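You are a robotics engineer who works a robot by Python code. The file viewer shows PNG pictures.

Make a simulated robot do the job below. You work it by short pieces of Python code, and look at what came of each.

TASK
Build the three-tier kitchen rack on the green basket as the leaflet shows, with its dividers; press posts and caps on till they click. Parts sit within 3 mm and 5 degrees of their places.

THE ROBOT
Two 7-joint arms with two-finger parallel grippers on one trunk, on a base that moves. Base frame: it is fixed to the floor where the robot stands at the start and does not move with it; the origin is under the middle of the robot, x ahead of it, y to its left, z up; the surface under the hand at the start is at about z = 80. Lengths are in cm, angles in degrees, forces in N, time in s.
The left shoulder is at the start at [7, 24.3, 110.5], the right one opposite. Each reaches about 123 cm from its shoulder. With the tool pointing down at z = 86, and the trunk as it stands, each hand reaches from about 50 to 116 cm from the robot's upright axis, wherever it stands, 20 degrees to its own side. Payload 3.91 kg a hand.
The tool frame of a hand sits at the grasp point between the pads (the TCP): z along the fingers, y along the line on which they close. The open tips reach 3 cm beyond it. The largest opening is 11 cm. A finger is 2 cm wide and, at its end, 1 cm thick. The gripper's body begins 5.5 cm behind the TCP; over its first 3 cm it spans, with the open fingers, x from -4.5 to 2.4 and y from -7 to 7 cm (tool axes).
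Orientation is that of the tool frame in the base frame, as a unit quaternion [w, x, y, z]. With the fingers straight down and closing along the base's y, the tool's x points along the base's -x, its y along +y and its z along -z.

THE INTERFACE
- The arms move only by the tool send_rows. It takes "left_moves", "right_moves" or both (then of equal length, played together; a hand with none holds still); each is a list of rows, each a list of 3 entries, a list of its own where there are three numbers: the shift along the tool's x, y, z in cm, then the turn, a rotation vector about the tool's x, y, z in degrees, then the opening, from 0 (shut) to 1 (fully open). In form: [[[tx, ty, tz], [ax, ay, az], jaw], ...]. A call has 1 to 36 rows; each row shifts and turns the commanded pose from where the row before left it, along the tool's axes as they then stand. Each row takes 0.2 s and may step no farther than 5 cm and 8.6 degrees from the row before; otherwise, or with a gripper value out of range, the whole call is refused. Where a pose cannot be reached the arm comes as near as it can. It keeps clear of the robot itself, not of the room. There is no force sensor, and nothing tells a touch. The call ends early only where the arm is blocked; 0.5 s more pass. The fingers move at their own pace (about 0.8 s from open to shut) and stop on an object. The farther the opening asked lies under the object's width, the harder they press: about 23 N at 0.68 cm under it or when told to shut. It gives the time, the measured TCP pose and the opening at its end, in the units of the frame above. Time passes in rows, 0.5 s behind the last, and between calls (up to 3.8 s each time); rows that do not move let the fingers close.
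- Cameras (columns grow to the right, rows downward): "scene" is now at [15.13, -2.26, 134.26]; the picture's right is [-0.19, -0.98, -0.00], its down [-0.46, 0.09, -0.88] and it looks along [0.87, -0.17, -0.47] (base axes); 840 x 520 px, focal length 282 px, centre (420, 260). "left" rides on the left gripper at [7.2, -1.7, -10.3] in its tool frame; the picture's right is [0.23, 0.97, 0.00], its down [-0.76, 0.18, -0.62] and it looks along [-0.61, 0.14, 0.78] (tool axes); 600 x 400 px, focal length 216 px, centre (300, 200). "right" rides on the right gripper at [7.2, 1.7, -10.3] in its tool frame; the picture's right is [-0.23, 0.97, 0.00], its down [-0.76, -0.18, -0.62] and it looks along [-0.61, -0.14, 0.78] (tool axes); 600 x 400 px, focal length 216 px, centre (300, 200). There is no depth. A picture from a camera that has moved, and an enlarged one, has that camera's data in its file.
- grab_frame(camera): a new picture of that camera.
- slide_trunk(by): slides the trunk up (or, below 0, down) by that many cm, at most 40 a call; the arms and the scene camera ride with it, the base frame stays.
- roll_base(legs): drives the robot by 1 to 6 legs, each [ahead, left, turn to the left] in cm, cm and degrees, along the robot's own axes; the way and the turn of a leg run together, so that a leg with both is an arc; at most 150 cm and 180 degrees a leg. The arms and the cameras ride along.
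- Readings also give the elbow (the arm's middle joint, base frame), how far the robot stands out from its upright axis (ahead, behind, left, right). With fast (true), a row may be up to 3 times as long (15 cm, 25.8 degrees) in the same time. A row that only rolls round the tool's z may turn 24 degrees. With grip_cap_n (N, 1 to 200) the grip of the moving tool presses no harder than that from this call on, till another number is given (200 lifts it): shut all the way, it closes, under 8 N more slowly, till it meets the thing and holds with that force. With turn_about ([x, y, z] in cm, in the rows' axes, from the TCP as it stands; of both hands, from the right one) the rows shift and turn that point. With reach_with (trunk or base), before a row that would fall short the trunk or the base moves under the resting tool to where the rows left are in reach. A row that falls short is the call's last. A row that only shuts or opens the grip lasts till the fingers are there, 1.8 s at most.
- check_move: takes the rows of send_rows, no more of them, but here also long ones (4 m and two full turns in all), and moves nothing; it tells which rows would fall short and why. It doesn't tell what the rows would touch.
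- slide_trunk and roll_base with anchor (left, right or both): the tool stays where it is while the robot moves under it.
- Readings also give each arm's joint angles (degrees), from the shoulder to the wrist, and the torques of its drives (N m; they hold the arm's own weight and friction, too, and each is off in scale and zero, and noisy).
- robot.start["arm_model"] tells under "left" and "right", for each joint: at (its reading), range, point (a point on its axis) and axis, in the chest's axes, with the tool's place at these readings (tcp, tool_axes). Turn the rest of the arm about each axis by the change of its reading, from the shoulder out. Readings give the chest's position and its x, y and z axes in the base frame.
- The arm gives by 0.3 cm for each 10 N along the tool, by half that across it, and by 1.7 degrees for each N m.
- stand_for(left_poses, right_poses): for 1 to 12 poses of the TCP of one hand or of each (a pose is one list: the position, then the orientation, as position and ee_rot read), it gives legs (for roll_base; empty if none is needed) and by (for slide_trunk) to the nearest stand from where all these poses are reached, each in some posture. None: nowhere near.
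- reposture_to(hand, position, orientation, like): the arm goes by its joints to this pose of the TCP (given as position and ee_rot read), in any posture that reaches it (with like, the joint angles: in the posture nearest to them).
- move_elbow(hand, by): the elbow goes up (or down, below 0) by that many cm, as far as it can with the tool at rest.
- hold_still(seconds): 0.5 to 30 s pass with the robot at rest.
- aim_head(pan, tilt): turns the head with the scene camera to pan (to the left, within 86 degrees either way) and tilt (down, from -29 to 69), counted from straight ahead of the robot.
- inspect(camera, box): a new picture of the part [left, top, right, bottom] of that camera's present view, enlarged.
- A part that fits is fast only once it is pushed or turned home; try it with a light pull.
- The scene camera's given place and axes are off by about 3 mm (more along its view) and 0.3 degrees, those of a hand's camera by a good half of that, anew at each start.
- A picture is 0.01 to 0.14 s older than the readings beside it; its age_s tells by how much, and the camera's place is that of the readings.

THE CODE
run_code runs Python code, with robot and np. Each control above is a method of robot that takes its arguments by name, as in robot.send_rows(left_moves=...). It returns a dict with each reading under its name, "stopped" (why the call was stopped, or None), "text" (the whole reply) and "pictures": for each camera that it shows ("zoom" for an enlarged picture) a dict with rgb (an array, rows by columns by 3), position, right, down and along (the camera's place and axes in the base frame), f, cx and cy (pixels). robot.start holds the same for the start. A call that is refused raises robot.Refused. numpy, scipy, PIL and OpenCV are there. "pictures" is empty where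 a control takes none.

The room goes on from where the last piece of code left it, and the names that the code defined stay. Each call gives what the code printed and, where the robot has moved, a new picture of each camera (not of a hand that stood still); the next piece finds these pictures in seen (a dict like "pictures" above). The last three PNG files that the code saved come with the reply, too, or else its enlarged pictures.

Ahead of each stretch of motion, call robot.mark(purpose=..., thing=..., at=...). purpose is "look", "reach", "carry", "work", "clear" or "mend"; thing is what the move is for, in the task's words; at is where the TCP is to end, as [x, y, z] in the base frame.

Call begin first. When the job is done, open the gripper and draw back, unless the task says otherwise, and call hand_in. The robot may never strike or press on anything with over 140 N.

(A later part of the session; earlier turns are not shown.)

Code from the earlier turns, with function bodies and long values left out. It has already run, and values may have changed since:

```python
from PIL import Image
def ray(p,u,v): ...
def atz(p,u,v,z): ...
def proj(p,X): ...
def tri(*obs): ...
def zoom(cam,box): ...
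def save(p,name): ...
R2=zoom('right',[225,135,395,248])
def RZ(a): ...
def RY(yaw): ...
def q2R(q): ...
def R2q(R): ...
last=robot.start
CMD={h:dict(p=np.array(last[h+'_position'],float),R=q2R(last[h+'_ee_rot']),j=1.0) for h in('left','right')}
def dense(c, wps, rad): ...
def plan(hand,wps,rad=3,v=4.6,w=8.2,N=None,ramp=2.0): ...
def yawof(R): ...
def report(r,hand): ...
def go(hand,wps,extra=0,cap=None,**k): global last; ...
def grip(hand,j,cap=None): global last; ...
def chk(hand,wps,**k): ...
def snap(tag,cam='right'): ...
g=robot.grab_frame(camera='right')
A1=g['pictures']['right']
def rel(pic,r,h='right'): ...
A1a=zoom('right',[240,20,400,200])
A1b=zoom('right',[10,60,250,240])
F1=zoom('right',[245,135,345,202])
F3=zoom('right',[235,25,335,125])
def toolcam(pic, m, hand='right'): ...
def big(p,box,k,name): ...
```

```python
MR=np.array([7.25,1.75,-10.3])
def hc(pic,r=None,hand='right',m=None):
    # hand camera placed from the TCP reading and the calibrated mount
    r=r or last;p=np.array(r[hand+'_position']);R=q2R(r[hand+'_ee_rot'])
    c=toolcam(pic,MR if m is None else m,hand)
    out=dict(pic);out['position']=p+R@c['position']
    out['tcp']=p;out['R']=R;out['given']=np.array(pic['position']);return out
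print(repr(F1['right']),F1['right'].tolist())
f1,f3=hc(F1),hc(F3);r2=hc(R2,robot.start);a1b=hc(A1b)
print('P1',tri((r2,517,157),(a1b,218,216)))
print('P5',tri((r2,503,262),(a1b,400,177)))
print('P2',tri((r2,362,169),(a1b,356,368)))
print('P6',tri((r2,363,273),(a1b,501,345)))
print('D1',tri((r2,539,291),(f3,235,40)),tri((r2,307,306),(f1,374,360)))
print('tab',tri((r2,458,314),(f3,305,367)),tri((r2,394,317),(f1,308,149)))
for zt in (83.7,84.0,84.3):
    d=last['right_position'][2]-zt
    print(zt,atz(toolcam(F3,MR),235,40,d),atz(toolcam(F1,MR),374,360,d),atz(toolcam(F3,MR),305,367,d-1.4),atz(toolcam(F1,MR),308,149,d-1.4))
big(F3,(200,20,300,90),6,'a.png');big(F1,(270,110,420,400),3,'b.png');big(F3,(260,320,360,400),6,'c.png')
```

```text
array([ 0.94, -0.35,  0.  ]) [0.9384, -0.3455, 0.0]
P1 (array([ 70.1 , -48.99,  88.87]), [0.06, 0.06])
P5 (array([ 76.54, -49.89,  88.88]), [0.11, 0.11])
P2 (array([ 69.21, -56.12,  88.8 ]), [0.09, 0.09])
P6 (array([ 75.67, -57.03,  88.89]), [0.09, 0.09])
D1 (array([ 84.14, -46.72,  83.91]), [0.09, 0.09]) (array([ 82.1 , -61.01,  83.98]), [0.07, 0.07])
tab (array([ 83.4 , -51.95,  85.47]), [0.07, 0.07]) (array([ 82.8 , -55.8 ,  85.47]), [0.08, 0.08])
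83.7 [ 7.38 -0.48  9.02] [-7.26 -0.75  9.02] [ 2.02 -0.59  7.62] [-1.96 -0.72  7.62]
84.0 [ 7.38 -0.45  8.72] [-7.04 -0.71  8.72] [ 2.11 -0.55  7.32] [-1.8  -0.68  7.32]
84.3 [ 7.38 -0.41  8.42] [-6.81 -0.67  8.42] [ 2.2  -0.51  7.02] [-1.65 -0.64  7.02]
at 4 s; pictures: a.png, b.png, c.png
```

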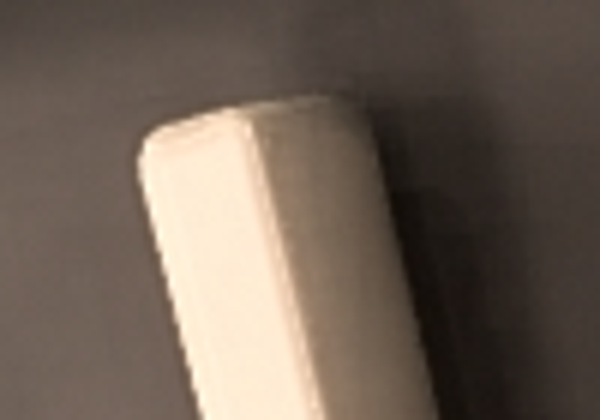

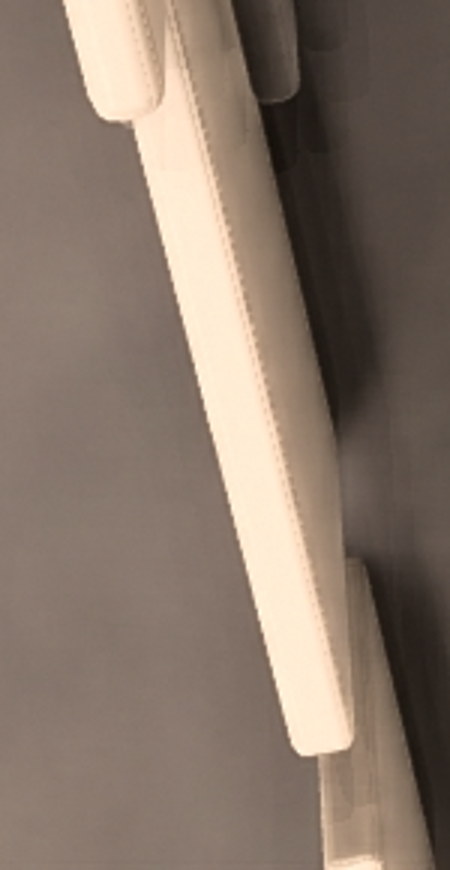

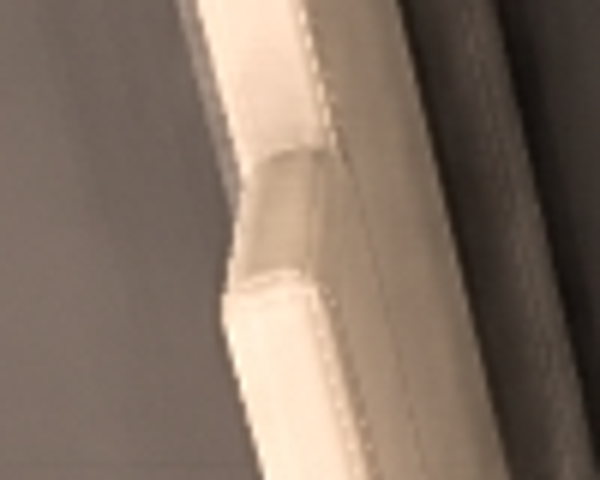

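```python
c=CMD['right'];t=c['p']+c['R']@np.array([0.13,-0.6,0])
robot.mark(purpose='reach',thing='divider',at=[t[0],t[1],85.7])
r=go('right',[((t[0],t[1],89),-98.1,.2),((t[0],t[1],85.5),None,.15)],v=3)
B0=robot.grab_frame(camera='right')['pictures']['right'];rel(B0,last)
B0z=zoom('right',[215,0,395,240])
r=grip('right',0)
B1=robot.grab_frame(camera='right')['pictures']['right'];rel(B1,last)
B1z=zoom('right',[215,0,395,240])
```

```text
right t 5.7 p [ 83.17 -54.1   85.81] err [-0.15 -0.2   0.31] rot err [ 0.14 -0.33  0.23] w 1.69 stop None
[  7.1586   1.7266 -10.2578] [-0.2281  0.9736  0.0019] [-0.7608 -0.177  -0.6243] [-0.6076 -0.1438  0.7812]
right t 6.2 p [ 83.22 -54.07  85.77] err [-0.1  -0.17  0.27] rot err [ 0.23 -0.26  0.23] w 0.34 stop None
[  7.2087   1.8275 -10.3304] [-0.2271  0.9739  0.0009] [-0.7612 -0.1769 -0.624 ] [-0.6075 -0.1424  0.7814]
at 6 s; pictures: scene, right, 035_zoom.png, 038_zoom.png
```

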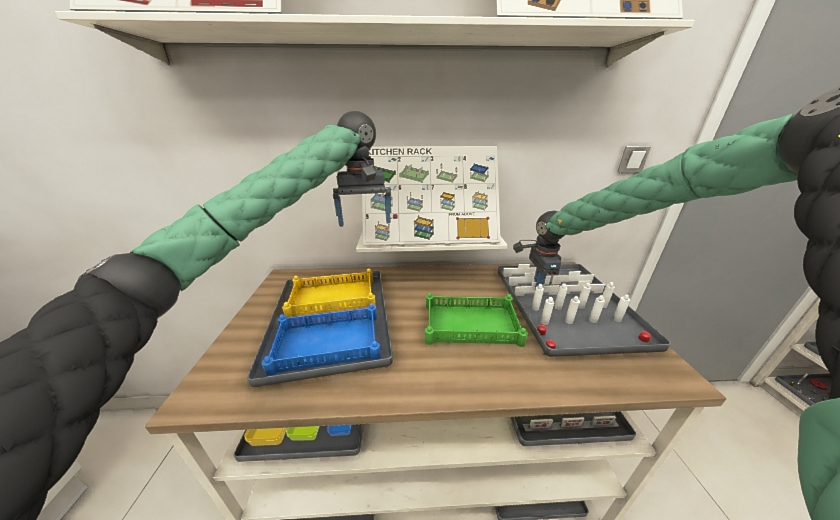

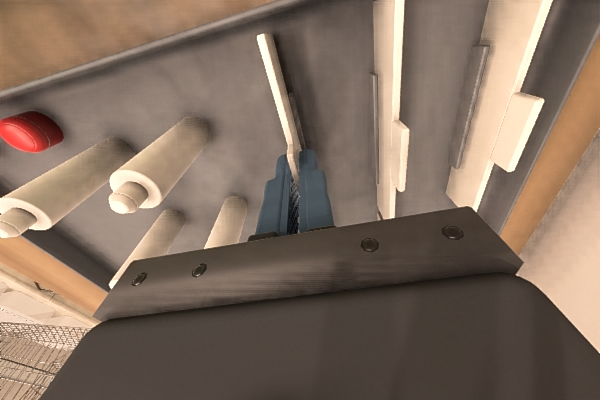

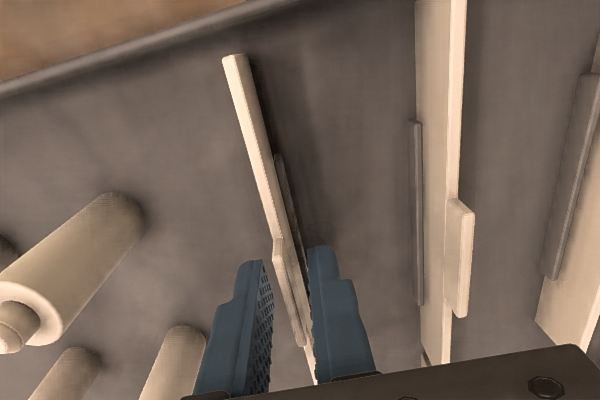

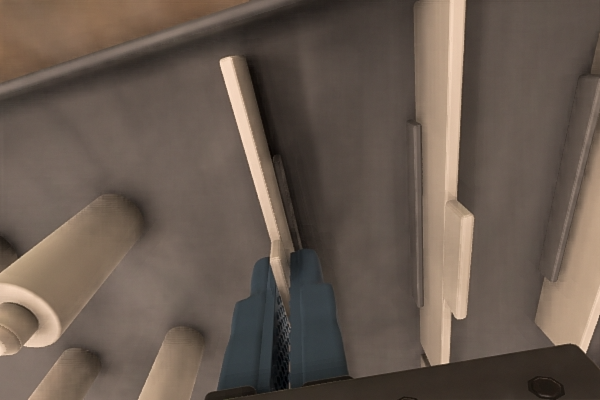

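```python
CMD['right']['p']=CMD['right']['p']+np.array([-0.14,-0.17,0.27])
p=CMD['right']['p']
robot.mark(purpose='carry',thing='divider',at=[72.6,-34.05,85.8])
r=go('right',[((p[0],p[1],95.5),None,None),((76,-45,95.5),-55,None),((72.6,-34.05,94),-12.7,None),((72.6,-34.05,90.6),None,None)],rad=[2,5,2])
C0=robot.grab_frame(camera='right')['pictures']['right'];rel(C0,last);rC=last
C1=zoom('right',[200,20,350,120])
C2=zoom('scene',[415,270,535,350])
```

```text
right t 9.8 p [ 72.64 -34.03  90.68] err [0.04 0.02 0.08] rot err [ 0.13  0.1  -0.16] w 0.34 stop None
[  7.1048   1.7456 -10.3413] [-0.2276  0.9738  0.002 ] [-0.7614 -0.1767 -0.6238] [-0.607  -0.1434  0.7816]
at 10 s; pictures: scene, right, 042_zoom.png, 043_zoom.png
```

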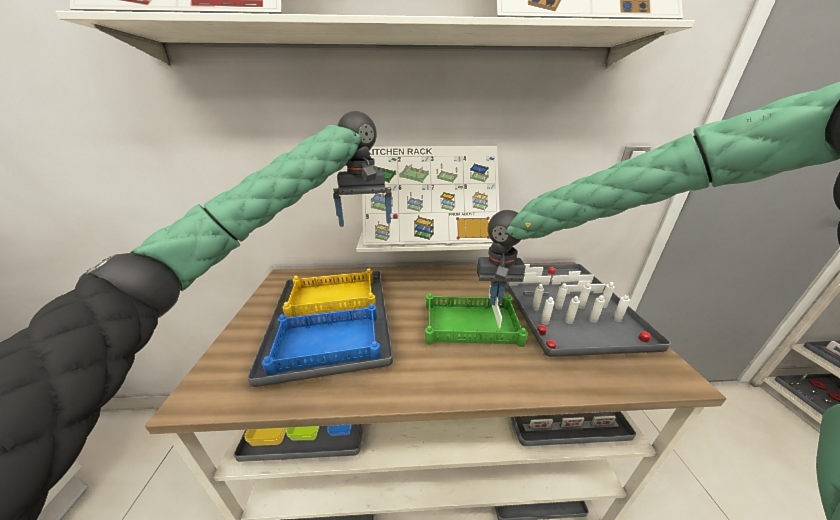

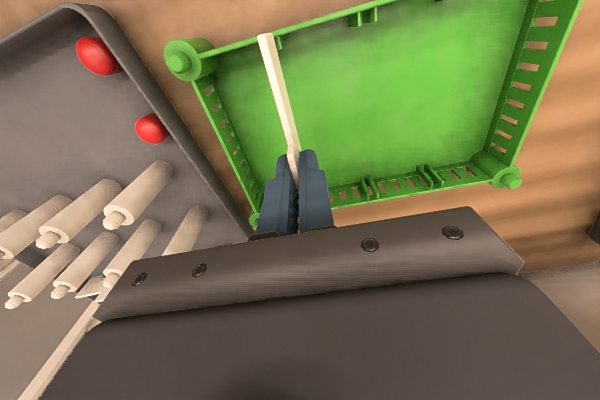

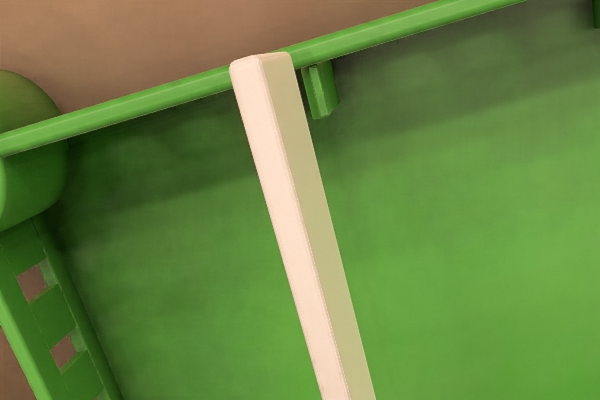

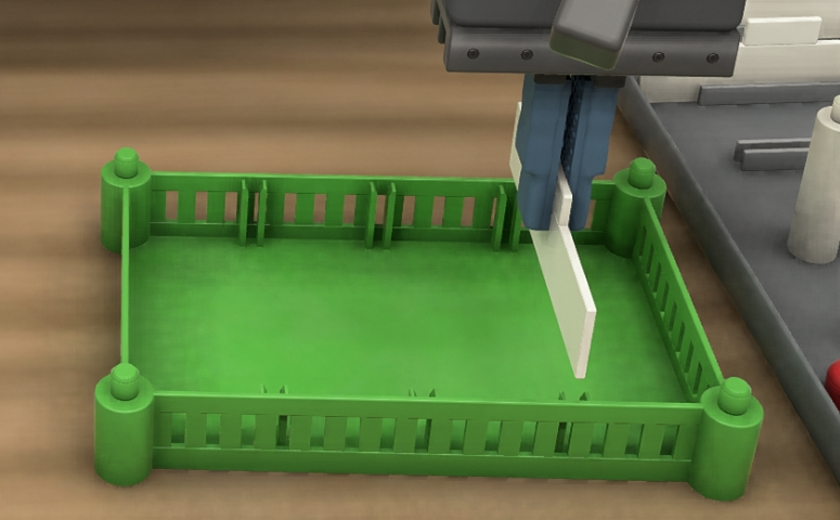

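```python
C3=zoom('right',[150,25,250,92])
C4=zoom('right',[455,130,555,197])
C5=zoom('right',[335,0,435,67])
```

```text
at 10 s; pictures: 045_zoom.png, 046_zoom.png, 047_zoom.png
```

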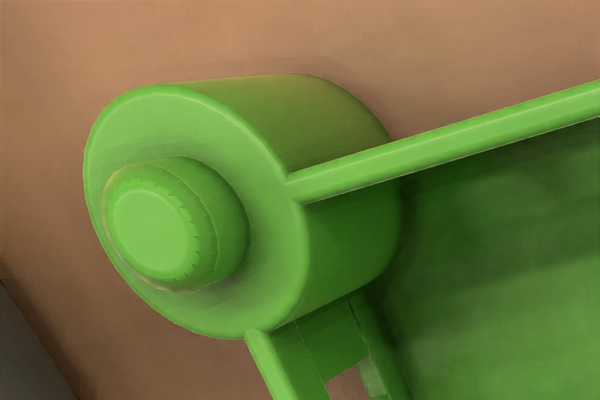

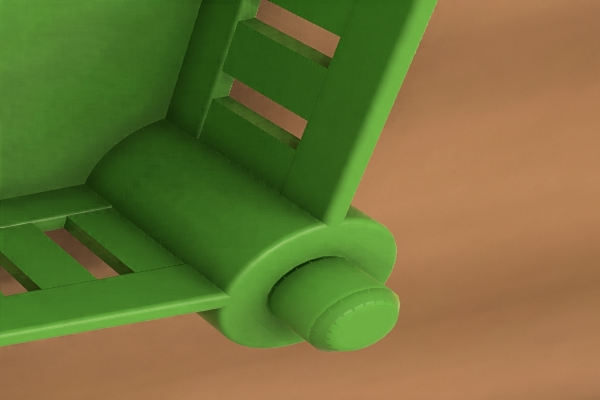

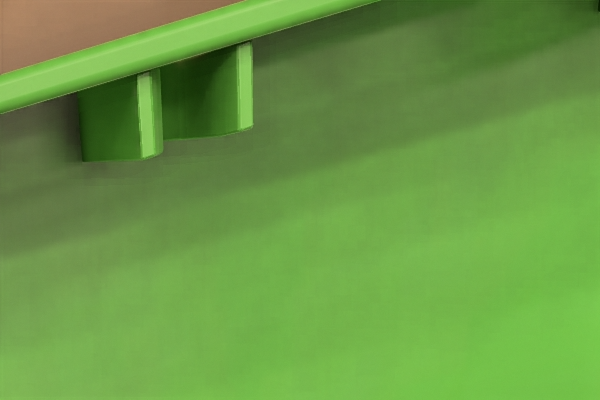

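```python
C6=zoom('right',[350,145,450,212])
C7=zoom('right',[215,175,315,242])
C8=zoom('right',[225,15,325,82])
```

```text
at 10 s; pictures: 048_zoom.png, 049_zoom.png, 050_zoom.png
```

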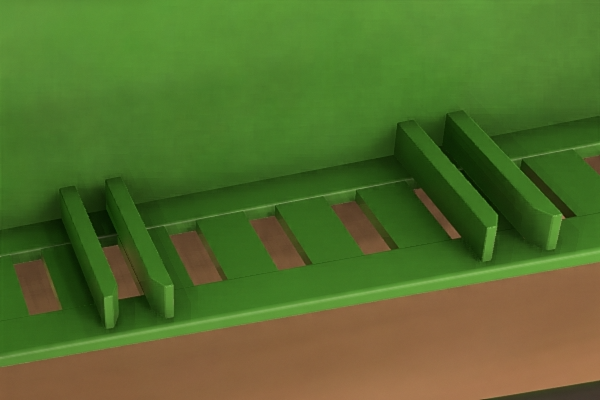

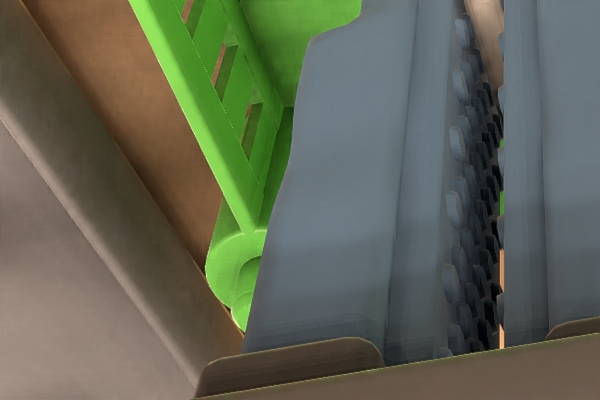

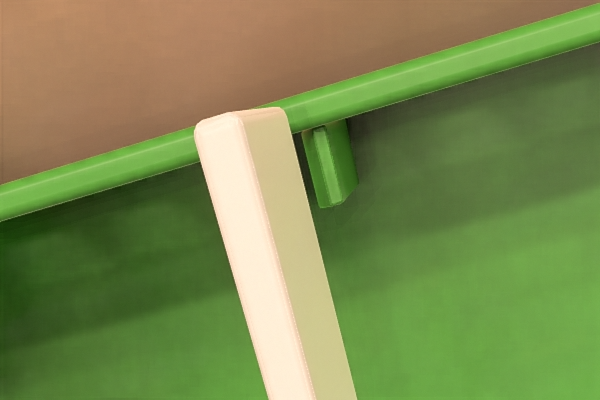

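```python
def circ(P):
    P=np.array(P)[:,:2];A=np.c_[2*P,np.ones(len(P))];s=np.linalg.lstsq(A,(P**2).sum(1),rcond=None)[0]
    r=np.sqrt(s[2]+s[0]**2+s[1]**2);return s[:2],round(r,3),round(float(np.std(np.linalg.norm(P-s[:2],axis=1))),3)
def T(pic,pts,d,hand='right'):
    c=toolcam(pic,MR if hand=='right' else ML,hand);return np.array([atz(c,u,v,d) for u,v in pts])
nr=[(84,165),(100,113),(150,85),(200,95),(260,138),(309,245),(290,315),(230,339),(160,315),(100,245)]
fl=[(218,320),(232,285),(280,238),(355,207),(396,245),(390,275),(260,349)]
for d in (6.3,6.6,6.9):
    a=circ(T(C3,nr,d));b=circ(T(C4,fl,d));print(d,a,b,np.linalg.norm(a[0]-b[0]))
    print(' near wall in',T(C3,[(305,204),(599,119)],d)[:,:2].tolist(),T(C5,[(0,113),(378,0)],d)[:,:2])
    print(' near wall out',T(C3,[(290,172),(599,80)],d)[:,:2].tolist(),T(C5,[(0,74),(240,0)],d)[:,:2])
    print(' far wall out',T(C6,[(0,366),(599,263)],d)[:,:2].tolist(),T(C4,[(0,347),(200,310)],d)[:,:2])
    print(' near mid ribs',T(C5,[(147,155),(246,127)],d+.3)[:,:2].tolist(),'right slot rib',T(C8,[(326,205)],d+.3))
    print(' far ribs',T(C6,[(110,297),(169,287),(491,228),(555,217)],d+.3)[:,:2].tolist())
print('divider top',T(C8,[(195,126),(240,113)],1.87),'bottom',T(C8,[(285,109)],5.3))
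print(T(C1,[(320,399),(349,399)],1.87),T(C1,[(375,399)],5.3))
```

```text
6.3 (array([ 7.31, -6.05]), np.float64(1.17), 0.009) (array([-7.31, 17.63]), np.float64(1.194), 0.057) 27.82579921435568
 near wall in [[7.1757690446121085, -4.836229862703028], [7.159589779620489, -1.4590607025301536]] [[7.2  3.86]
 [7.21 7.46]]
 near wall out [[7.4738627902535795, -4.847047731698918], [7.467570911312564, -1.339104562329609]] [[7.49 3.9 ]
 [7.51 6.18]]
 far wall out [[-7.55212227828547, 3.471657352686221], [-7.559041131994526, 12.903609565858863]] [[-7.54 13.31]
 [-7.49 16.18]]
 near mid ribs [[6.534232130489221, 5.3189340339175235], [6.530802625382714, 6.30708090757018]] right slot rib [[6.51 0.23 6.6 ]]
 far ribs [[-6.73504922336979, 5.394915580061603], [-6.745359871823485, 6.342451384598511], [-6.710066558646158, 11.308385766625971], [-6.717899685300379, 12.257767476254545]]
6.6 (array([ 7.31, -6.19]), np.float64(1.191), 0.009) (array([-7.57, 17.91]), np.float64(1.216), 0.058) 28.328675103771776
 near wall in [[7.174427521321966, -4.955258113233804], [7.157955859975076, -1.517055775467445]] [[7.2  3.9 ]
 [7.21 7.56]]
 near wall out [[7.477908503330451, -4.966271485886247], [7.4715029157338755, -1.3949317532150833]] [[7.5  3.94]
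 [7.51 6.26]]
 far wall out [[-7.819630512230384, 3.502771642192598], [-7.8266744054643045, 13.105180823073178]] [[-7.81 13.52]
 [-7.76 16.44]]
 near mid ribs [[6.521526191977196, 5.382287892507775], [6.518035808081816, 6.387975834923497]] right slot rib [[6.5  0.21 6.9 ]]
 far ribs [[-6.9833045350272425, 5.459618223494649], [-6.99379821274343, 6.423974190242271], [-6.957878391048164, 11.478061253607498], [-6.96585056728796, 12.444295892992791]]
6.9 (array([ 7.31, -6.33]), np.float64(1.212), 0.009) (array([-7.84, 18.2 ]), np.float64(1.238), 0.059) 28.83155099318786
 near wall in [[7.173085998031823, -5.074286363764584], [7.156321940329663, -1.575050848404738]] [[7.2  3.94]
 [7.21 7.66]]
 near wall out [[7.481954216407323, -5.085495240073579], [7.475434920155187, -1.4507589441005586]] [[7.5  3.98]
 [7.52 6.34]]
 far wall out [[-8.087138746175308, 3.5338859316989764], [-8.09430767893409, 13.306752080287499]] [[-8.08 13.73]
 [-8.03 16.7 ]]
 near mid ribs [[6.50882025346517, 5.4456417510980275], [6.505268990780917, 6.468870762276814]] right slot rib [[6.49 0.18 7.2 ]]
 far ribs [[-7.231559846684695, 5.524320866927695], [-7.242236553663375, 6.505496995886032], [-7.205690223450167, 11.647736740589025], [-7.213801449275541, 12.630824309731038]]
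divider top [[ 7.41 -0.16  1.87]
 [ 7.41  0.19  1.87]] bottom [[7.39 0.18 5.3 ]]
[[ 3.62 -0.22  1.87]
 [ 3.53  0.17  1.87]] [[2.38 0.18 5.3 ]]
at 10 s; pictures: none, as the robot has not moved
```

```python
def rel_t(hand,dx,dy,dz):
    c=CMD[hand];return c['p']+c['R']@np.array([dx,dy,dz])
r=go('right',[(rel_t('right',-0.33,-0.12,1.0),-12.55,None)],v=1.5)
D1=zoom('right',[225,15,325,82]);D2=zoom('right',[335,0,435,67]);D3=zoom('scene',[460,285,530,345])
```

```text
right t 10.6 p [ 72.94 -34.38  89.59] err [ 0.04 -0.14 -0.01] rot err [0.25 0.2  0.03] w 0.34 stop None
at 11 s; pictures: scene, right, 052_zoom.png, 053_zoom.png, 054_zoom.png
```

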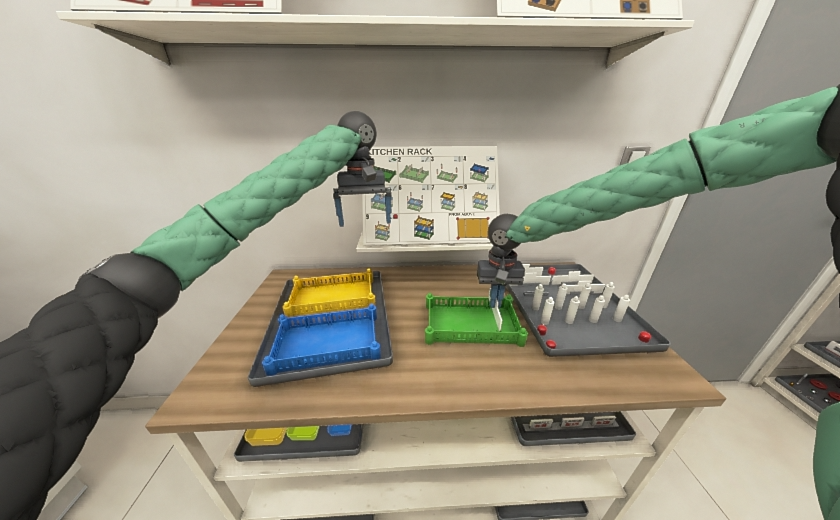

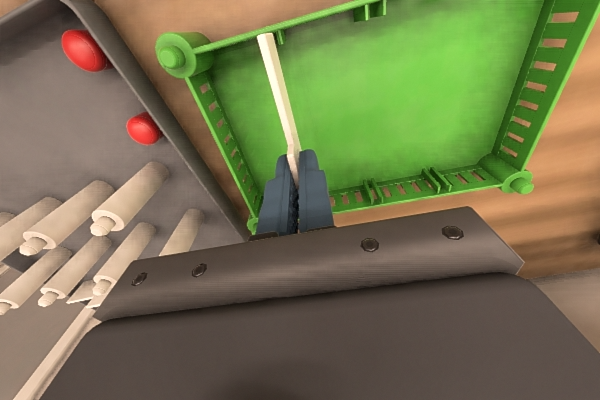

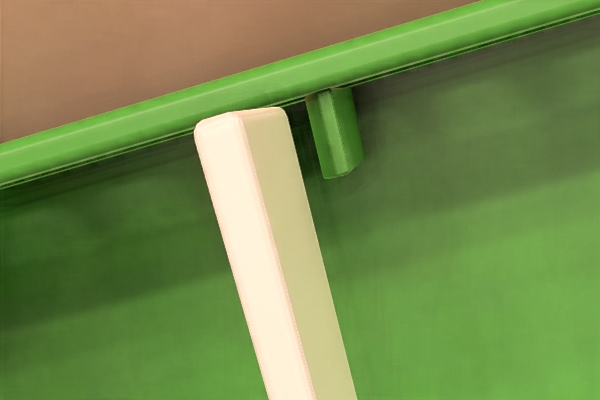

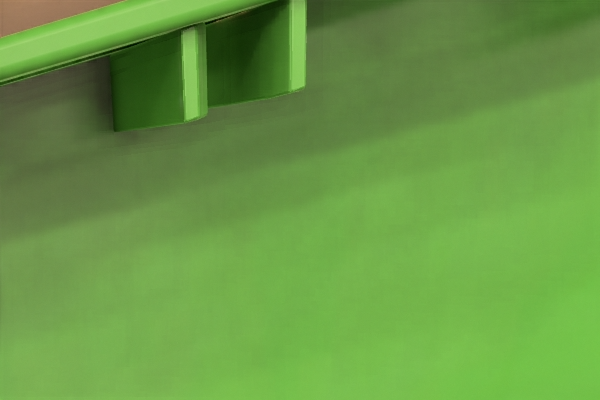

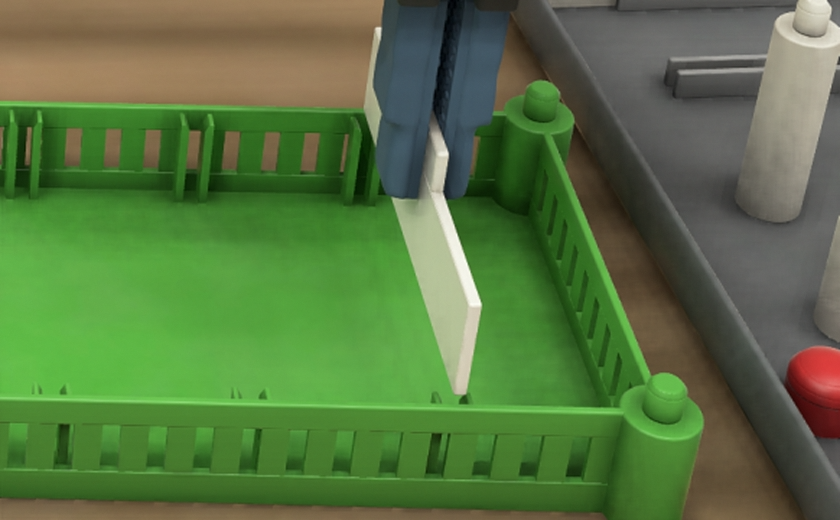

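```python
d=5.55
print('wall in',T(D1,[(0,184),(599,5)],d),T(D2,[(0,80),(240,5)],d))
print('wall out',T(D1,[(0,144),(480,0)],d))
print('ribs',T(D2,[(191,120),(297,90)],d+.3),T(D1,[(337,177)],d+.3))
D4=zoom('right',[350,145,450,212])
```

```text
wall in [[ 7.47 -2.81  5.55]
 [ 7.46  3.25  5.55]] [[7.44 3.8  5.55]
 [7.46 5.98 5.55]]
wall out [[ 7.76 -2.67  5.55]
 [ 7.75  2.18  5.55]]
ribs [[6.74 5.59 5.85]
 [6.73 6.58 5.85]] [[6.75 0.48 5.85]]
at 11 s; pictures: 056_zoom.png
```

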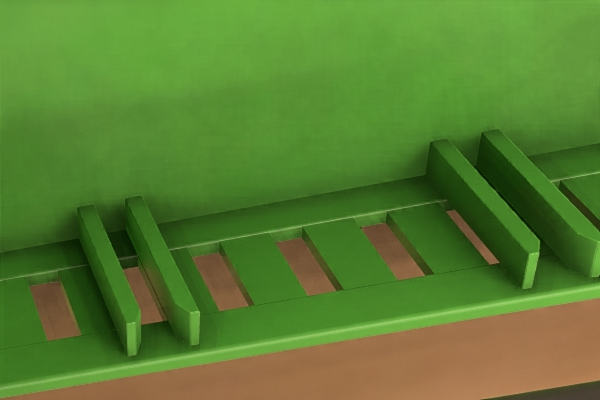

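```python
r=go('right',[(rel_t('right',-0.06,0.06,0.2),None,None),(rel_t('right',-0.06,0.06,1.6),None,None)],v=1.0,rad=0)
D1=zoom('right',[225,15,325,82]);D3=zoom('scene',[460,285,530,345])
```

```text
right t 11.7 p [ 72.95 -34.1   87.97] err [-0.02  0.09 -0.03] rot err [0.24 0.09 0.03] w 0.34 stop None
at 12 s; pictures: scene, right, 058_zoom.png, 059_zoom.png
```

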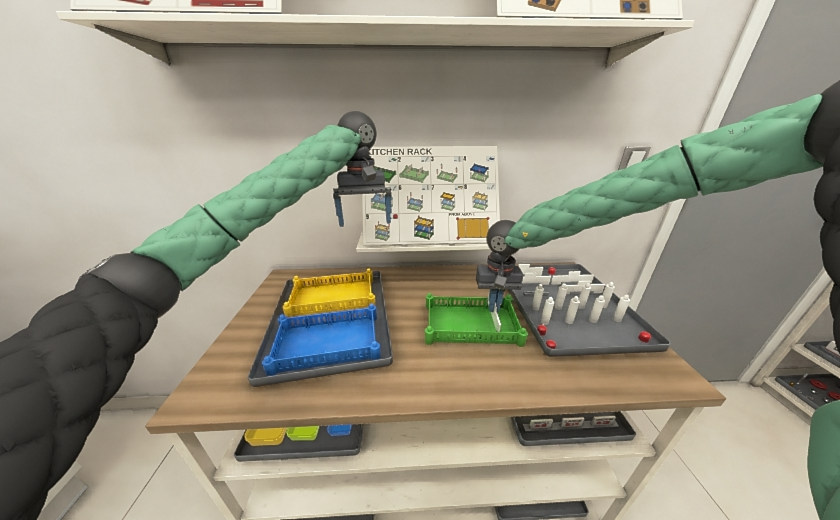

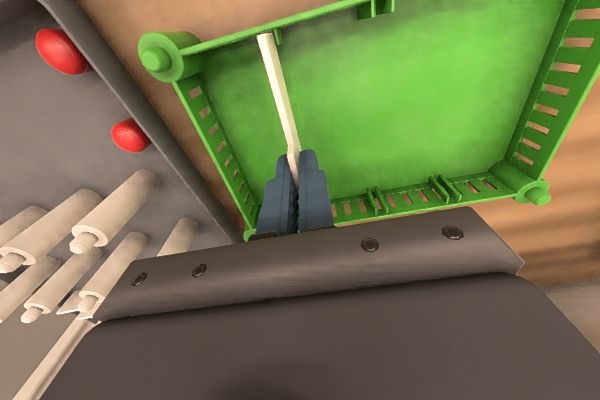

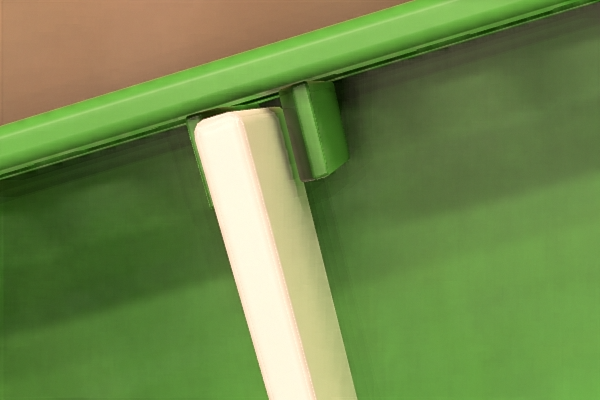

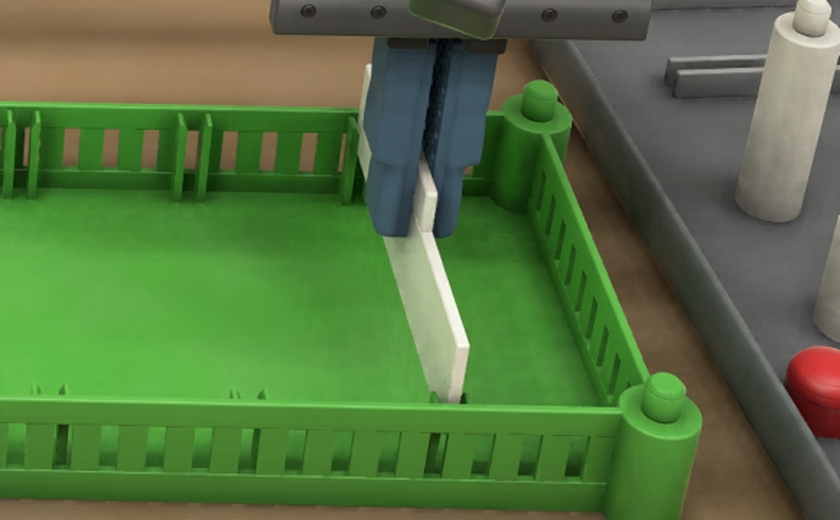

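```python
r=go('right',[(rel_t('right',-0.0,-0.03,2.35),None,None)],v=1.2,rad=0)
print(r['right_joint torques'])
D1=zoom('right',[225,15,325,82]);D3=zoom('scene',[460,285,530,345])
```

```text
right t 13.4 p [ 72.92 -34.16  85.81] err [-0.04  0.06  0.16] rot err [0.25 0.2  0.15] w 0.34 stop None
[37.25, 17.86, 9.03, -4.76, -0.28, -0.23, -0.37]
at 13 s; pictures: scene, right, 062_zoom.png, 063_zoom.png
```

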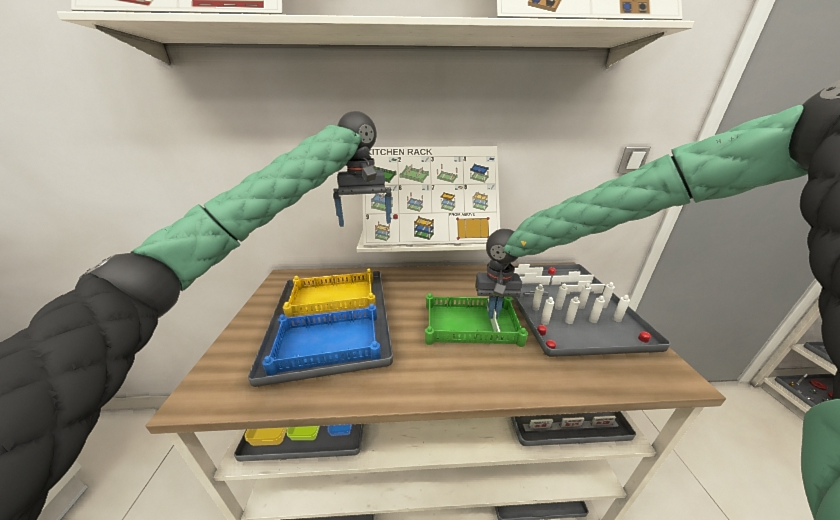

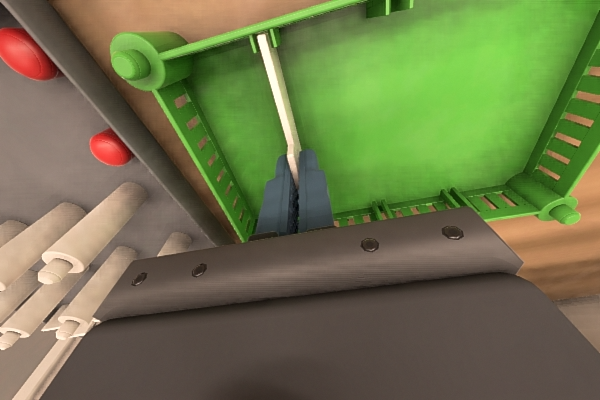

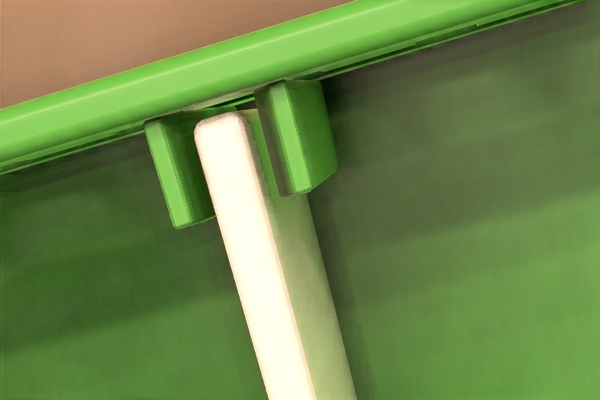

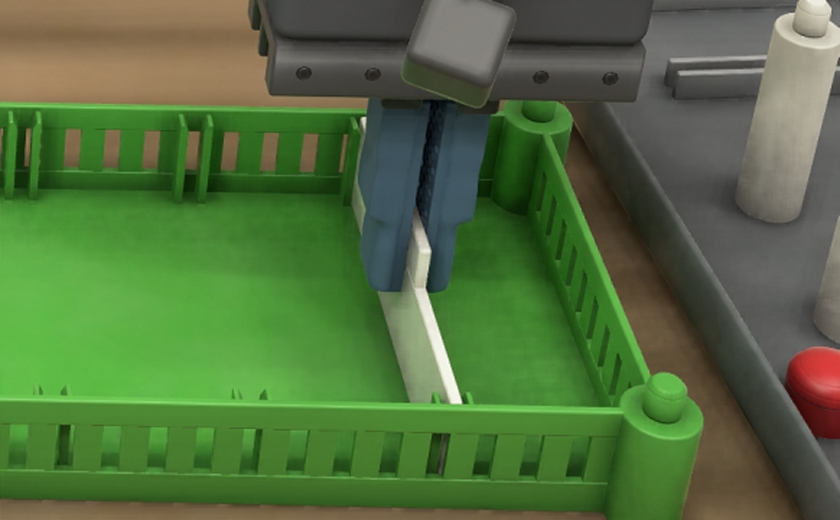

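```python
SLOT_R=np.array([72.95,-34.17]);GY=-12.45
p=CMD['right']['p']
robot.mark(purpose='clear',thing='divider',at=[p[0],p[1],93])
r=grip('right',0.16)
robot.mark(purpose='reach',thing='divider',at=[81.1,-69.4,85.8])
r=go('right',[((p[0],p[1],94),None,.18),((79,-62,94.5),-85,.2),((81.1,-69.4,92),-98,.2)],rad=[3,5])
E0=robot.grab_frame(camera='right')['pictures']['right'];rel(E0,last)
E1=zoom('right',[235,20,335,120]);E2=zoom('right',[255,110,355,210]);E3=zoom('scene',[415,280,535,355])
```

```text
right t 14.3 p [ 72.92 -34.16  85.54] err [-0.04  0.06 -0.11] rot err [0.14 0.22 0.15] w 1.75 stop None
right t 17.9 p [ 81.19 -69.32  91.89] err [ 0.09  0.08 -0.11] rot err [ 0.24 -0.1   0.13] w 2.14 stop None
[  7.2246   1.8563 -10.2767] [-0.2263  0.9741 -0.0011] [-0.7616 -0.1777 -0.6233] [-0.6072 -0.1403  0.782 ]
at 18 s; pictures: scene, right, 068_zoom.png, 069_zoom.png, 070_zoom.png
```

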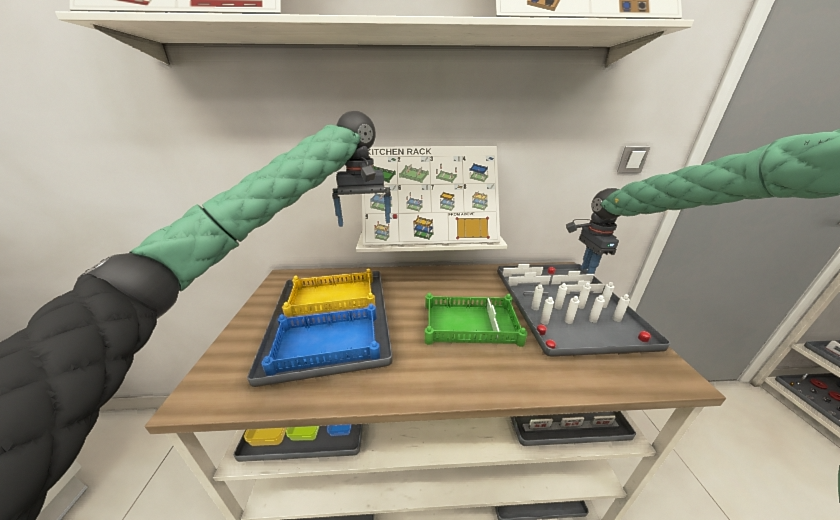

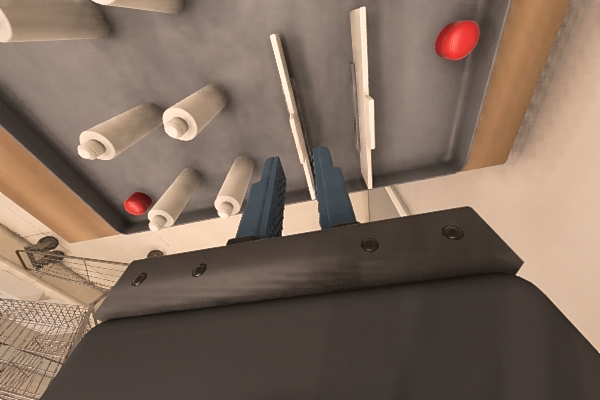

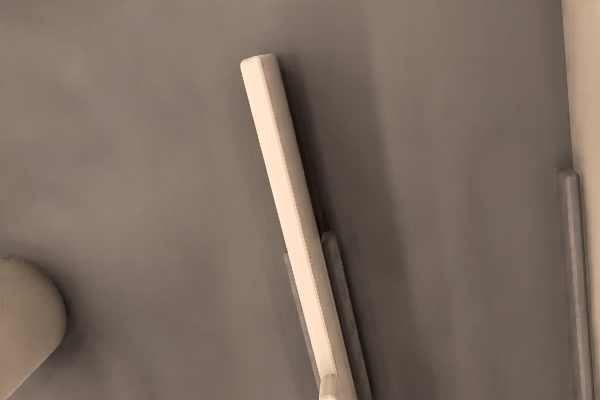

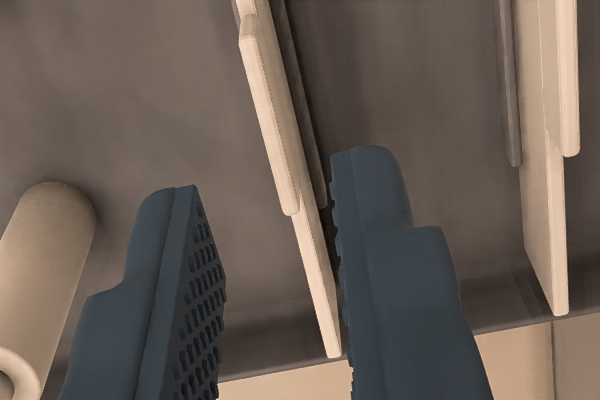

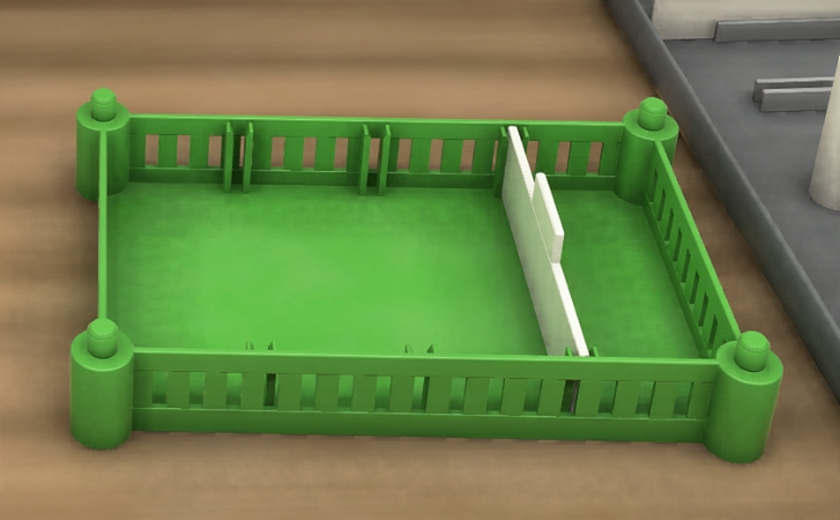

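```python
def divfit(near,far,d):
    a=T(near[0],[near[1:]],d)[0];b=T(far[0],[far[1:]],d)[0]
    ang=np.degrees(np.arctan2(a[1]-b[1],a[0]-b[0]));print('ends',a,b,'len',np.linalg.norm(a-b),'ang',ang)
    return a[0]-7.25,(a[1]+b[1])/2,ang
dx,dy,ang=divfit((E1,250,58),(E2,333,357),8.05);print(dx,dy,ang)
print(T(E2,[(245,38),(289,214)],6.6))
```

```text
ends [ 7.35 -0.11  8.05] [-7.21 -0.12  8.05] len 14.55286798675938 ang 0.00498816946462572
0.09623760160948702 -0.11488558642441216 0.00498816946462572
[[ 2.03 -0.14  6.6 ]
 [-1.89 -0.15  6.6 ]]
at 18 s; pictures: none, as the robot has not moved
```

```python
t=rel_t('right',dx,dy,0)
r=go('right',[((t[0],t[1],89),None,.17),((t[0],t[1],85.75),None,.15)],v=3)
r=grip('right',0)
u=RZ(GY)@np.array([0,1,0]);SLOT_L=SLOT_R+12*u[:2]
robot.mark(purpose='carry',thing='divider',at=[*SLOT_L,85.8])
r=go('right',[((t[0],t[1],96.2),None,None),((76,-48,96.2),-62,None),((*SLOT_L,94.5),GY,None),((*SLOT_L,89.8),None,None)],rad=[2,5,3])
D1=zoom('right',[225,15,325,82]);D2=zoom('right',[370,5,470,72]);D3=zoom('scene',[420,285,490,345])
```

```text
right t 20.0 p [ 81.22 -69.26  85.84] err [0.22 0.03 0.09] rot err [-0.16  0.01 -0.03] w 1.75 stop None
right t 21.0 p [ 81.17 -69.21  85.81] err [0.17 0.08 0.06] rot err [-0.08  0.09 -0.03] w 0.32 stop None
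right t 25.4 p [ 75.56 -22.72  89.65] err [ 0.02 -0.27 -0.15] rot err [-0.11  0.01  0.05] w 0.36 stop None
at 25 s; pictures: scene, right, 075_zoom.png, 076_zoom.png, 077_zoom.png
```

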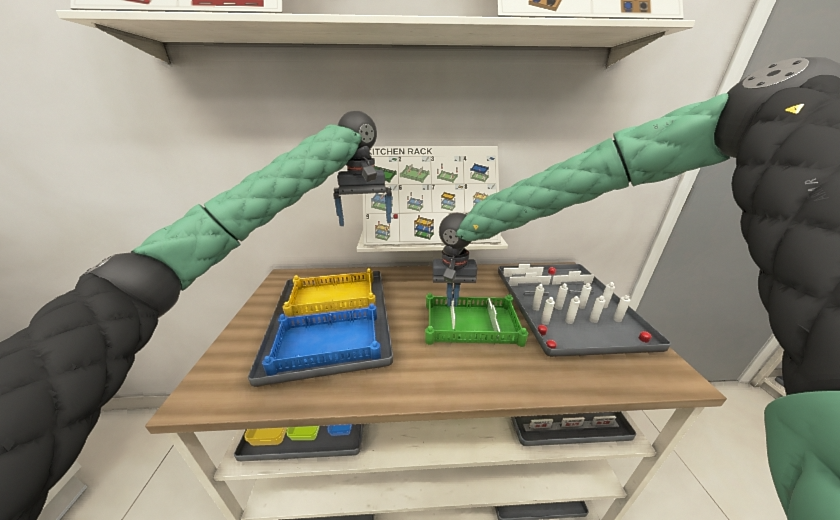

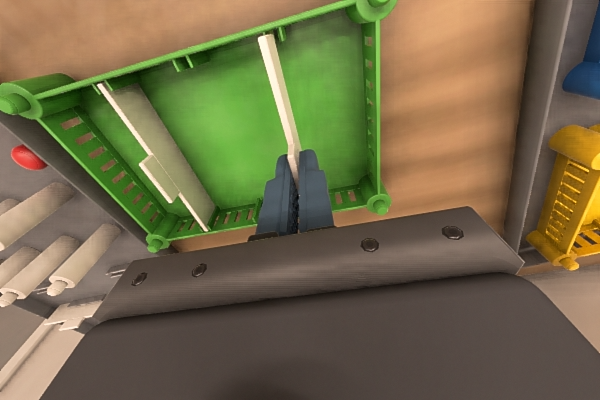

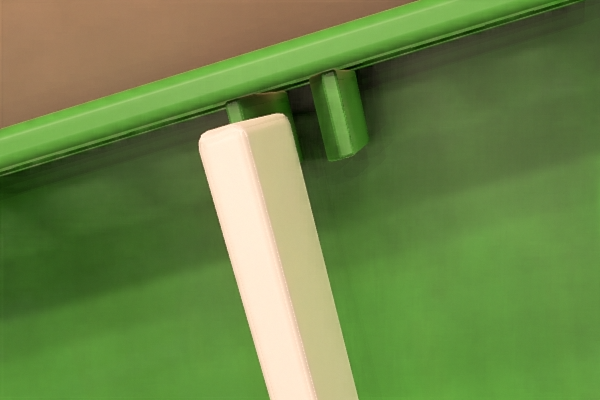

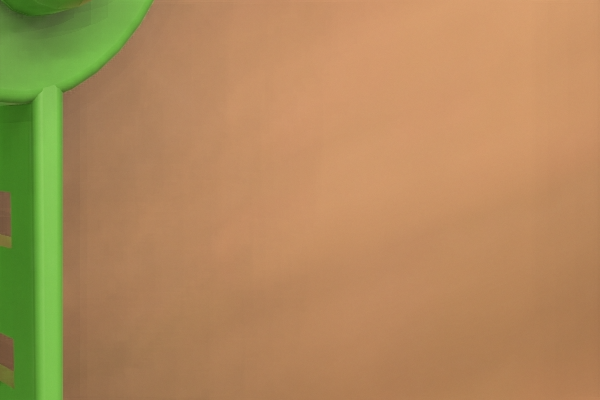

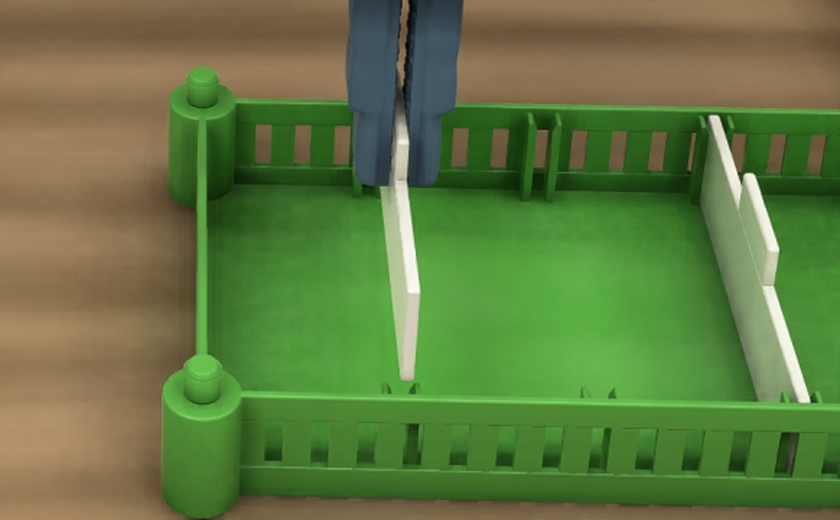

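```python
d=5.6
print('wall in',T(D1,[(0,170),(560,3)],d))
print('wall out',T(D1,[(0,129),(418,0)],d))
print('ribs',T(D1,[(226,105),(341,159)],d+.3))
print('left wall',T(D2,[(34,120),(62,120),(34,399),(62,399)],d))
print('divider top',T(D1,[(199,137),(244,123)],1.9),'bottom',T(D1,[(286,114)],5.3),T(D1,[(270,399),(316,399)],1.9))
rG=last
G1=zoom('right',[330,155,430,222]);G2=zoom('right',[110,205,210,272]);G3=zoom('right',[0,65,100,132])
```

```text
wall in [[ 7.57 -2.77  5.6 ]
 [ 7.56  2.9   5.6 ]]
wall out [[ 7.87 -2.63  5.6 ]
 [ 7.88  1.61  5.6 ]]
ribs [[ 7.55 -0.44  5.9 ]
 [ 6.88  0.55  5.9 ]]
left wall [[6.41 6.01 5.6 ]
 [6.35 6.27 5.6 ]
 [4.03 5.97 5.6 ]
 [3.96 6.27 5.6 ]]
divider top [[ 7.34 -0.16  1.9 ]
 [ 7.35  0.2   1.9 ]] bottom [[7.35 0.18 5.3 ]] [[ 5.54 -0.19  1.9 ]
 [ 5.45  0.19  1.9 ]]
at 25 s; pictures: 079_zoom.png, 080_zoom.png, 081_zoom.png
```

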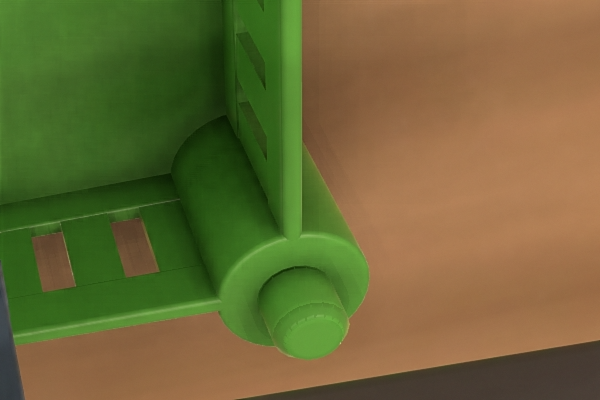

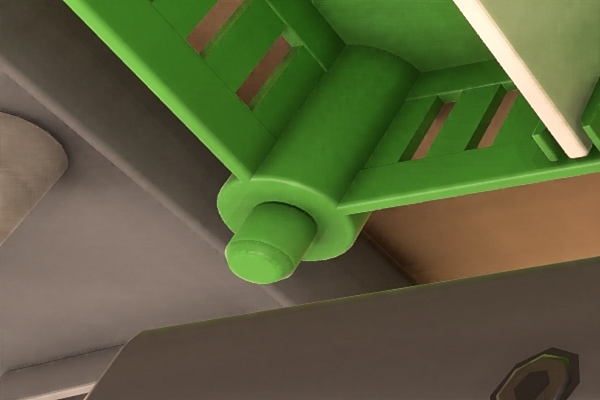

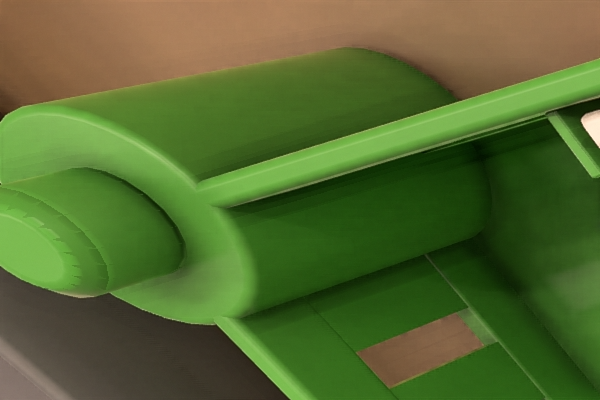

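```python
fl=[(219,305),(228,272),(262,243),(325,233),(358,248),(369,275),(362,303),(232,332),(258,345)]
fr=[(218,200),(228,180),(275,178),(315,190),(355,232),(345,254),(318,261),(225,226)]
nr=[(20,106),(60,112),(130,142),(180,178),(245,240),(256,285),(240,315),(200,324),(150,313)]
for pic,pts in((G1,fl),(G2,fr),(G3,nr)): print(circ(T(pic,pts,5.6)))
r=go('right',[(rel_t('right',0.11,0.13,0.25),None,None),(rel_t('right',0.11,0.13,4.12),None,None)],v=1.0,rad=0)
D1=zoom('right',[225,15,325,82]);D3=zoom('scene',[420,285,490,345])
```

```text
(array([-7.24,  6.14]), np.float64(1.188), 0.01)
(array([ -7.29, -17.88]), np.float64(1.205), 0.025)
(array([  7.7 , -17.92]), np.float64(1.169), 0.045)
right t 27.1 p [ 75.54 -22.37  85.8 ] err [ 0.08 -0.07  0.12] rot err [-0.11  0.01 -0.07] w 0.36 stop None
at 27 s; pictures: scene, right, 083_zoom.png, 084_zoom.png
```

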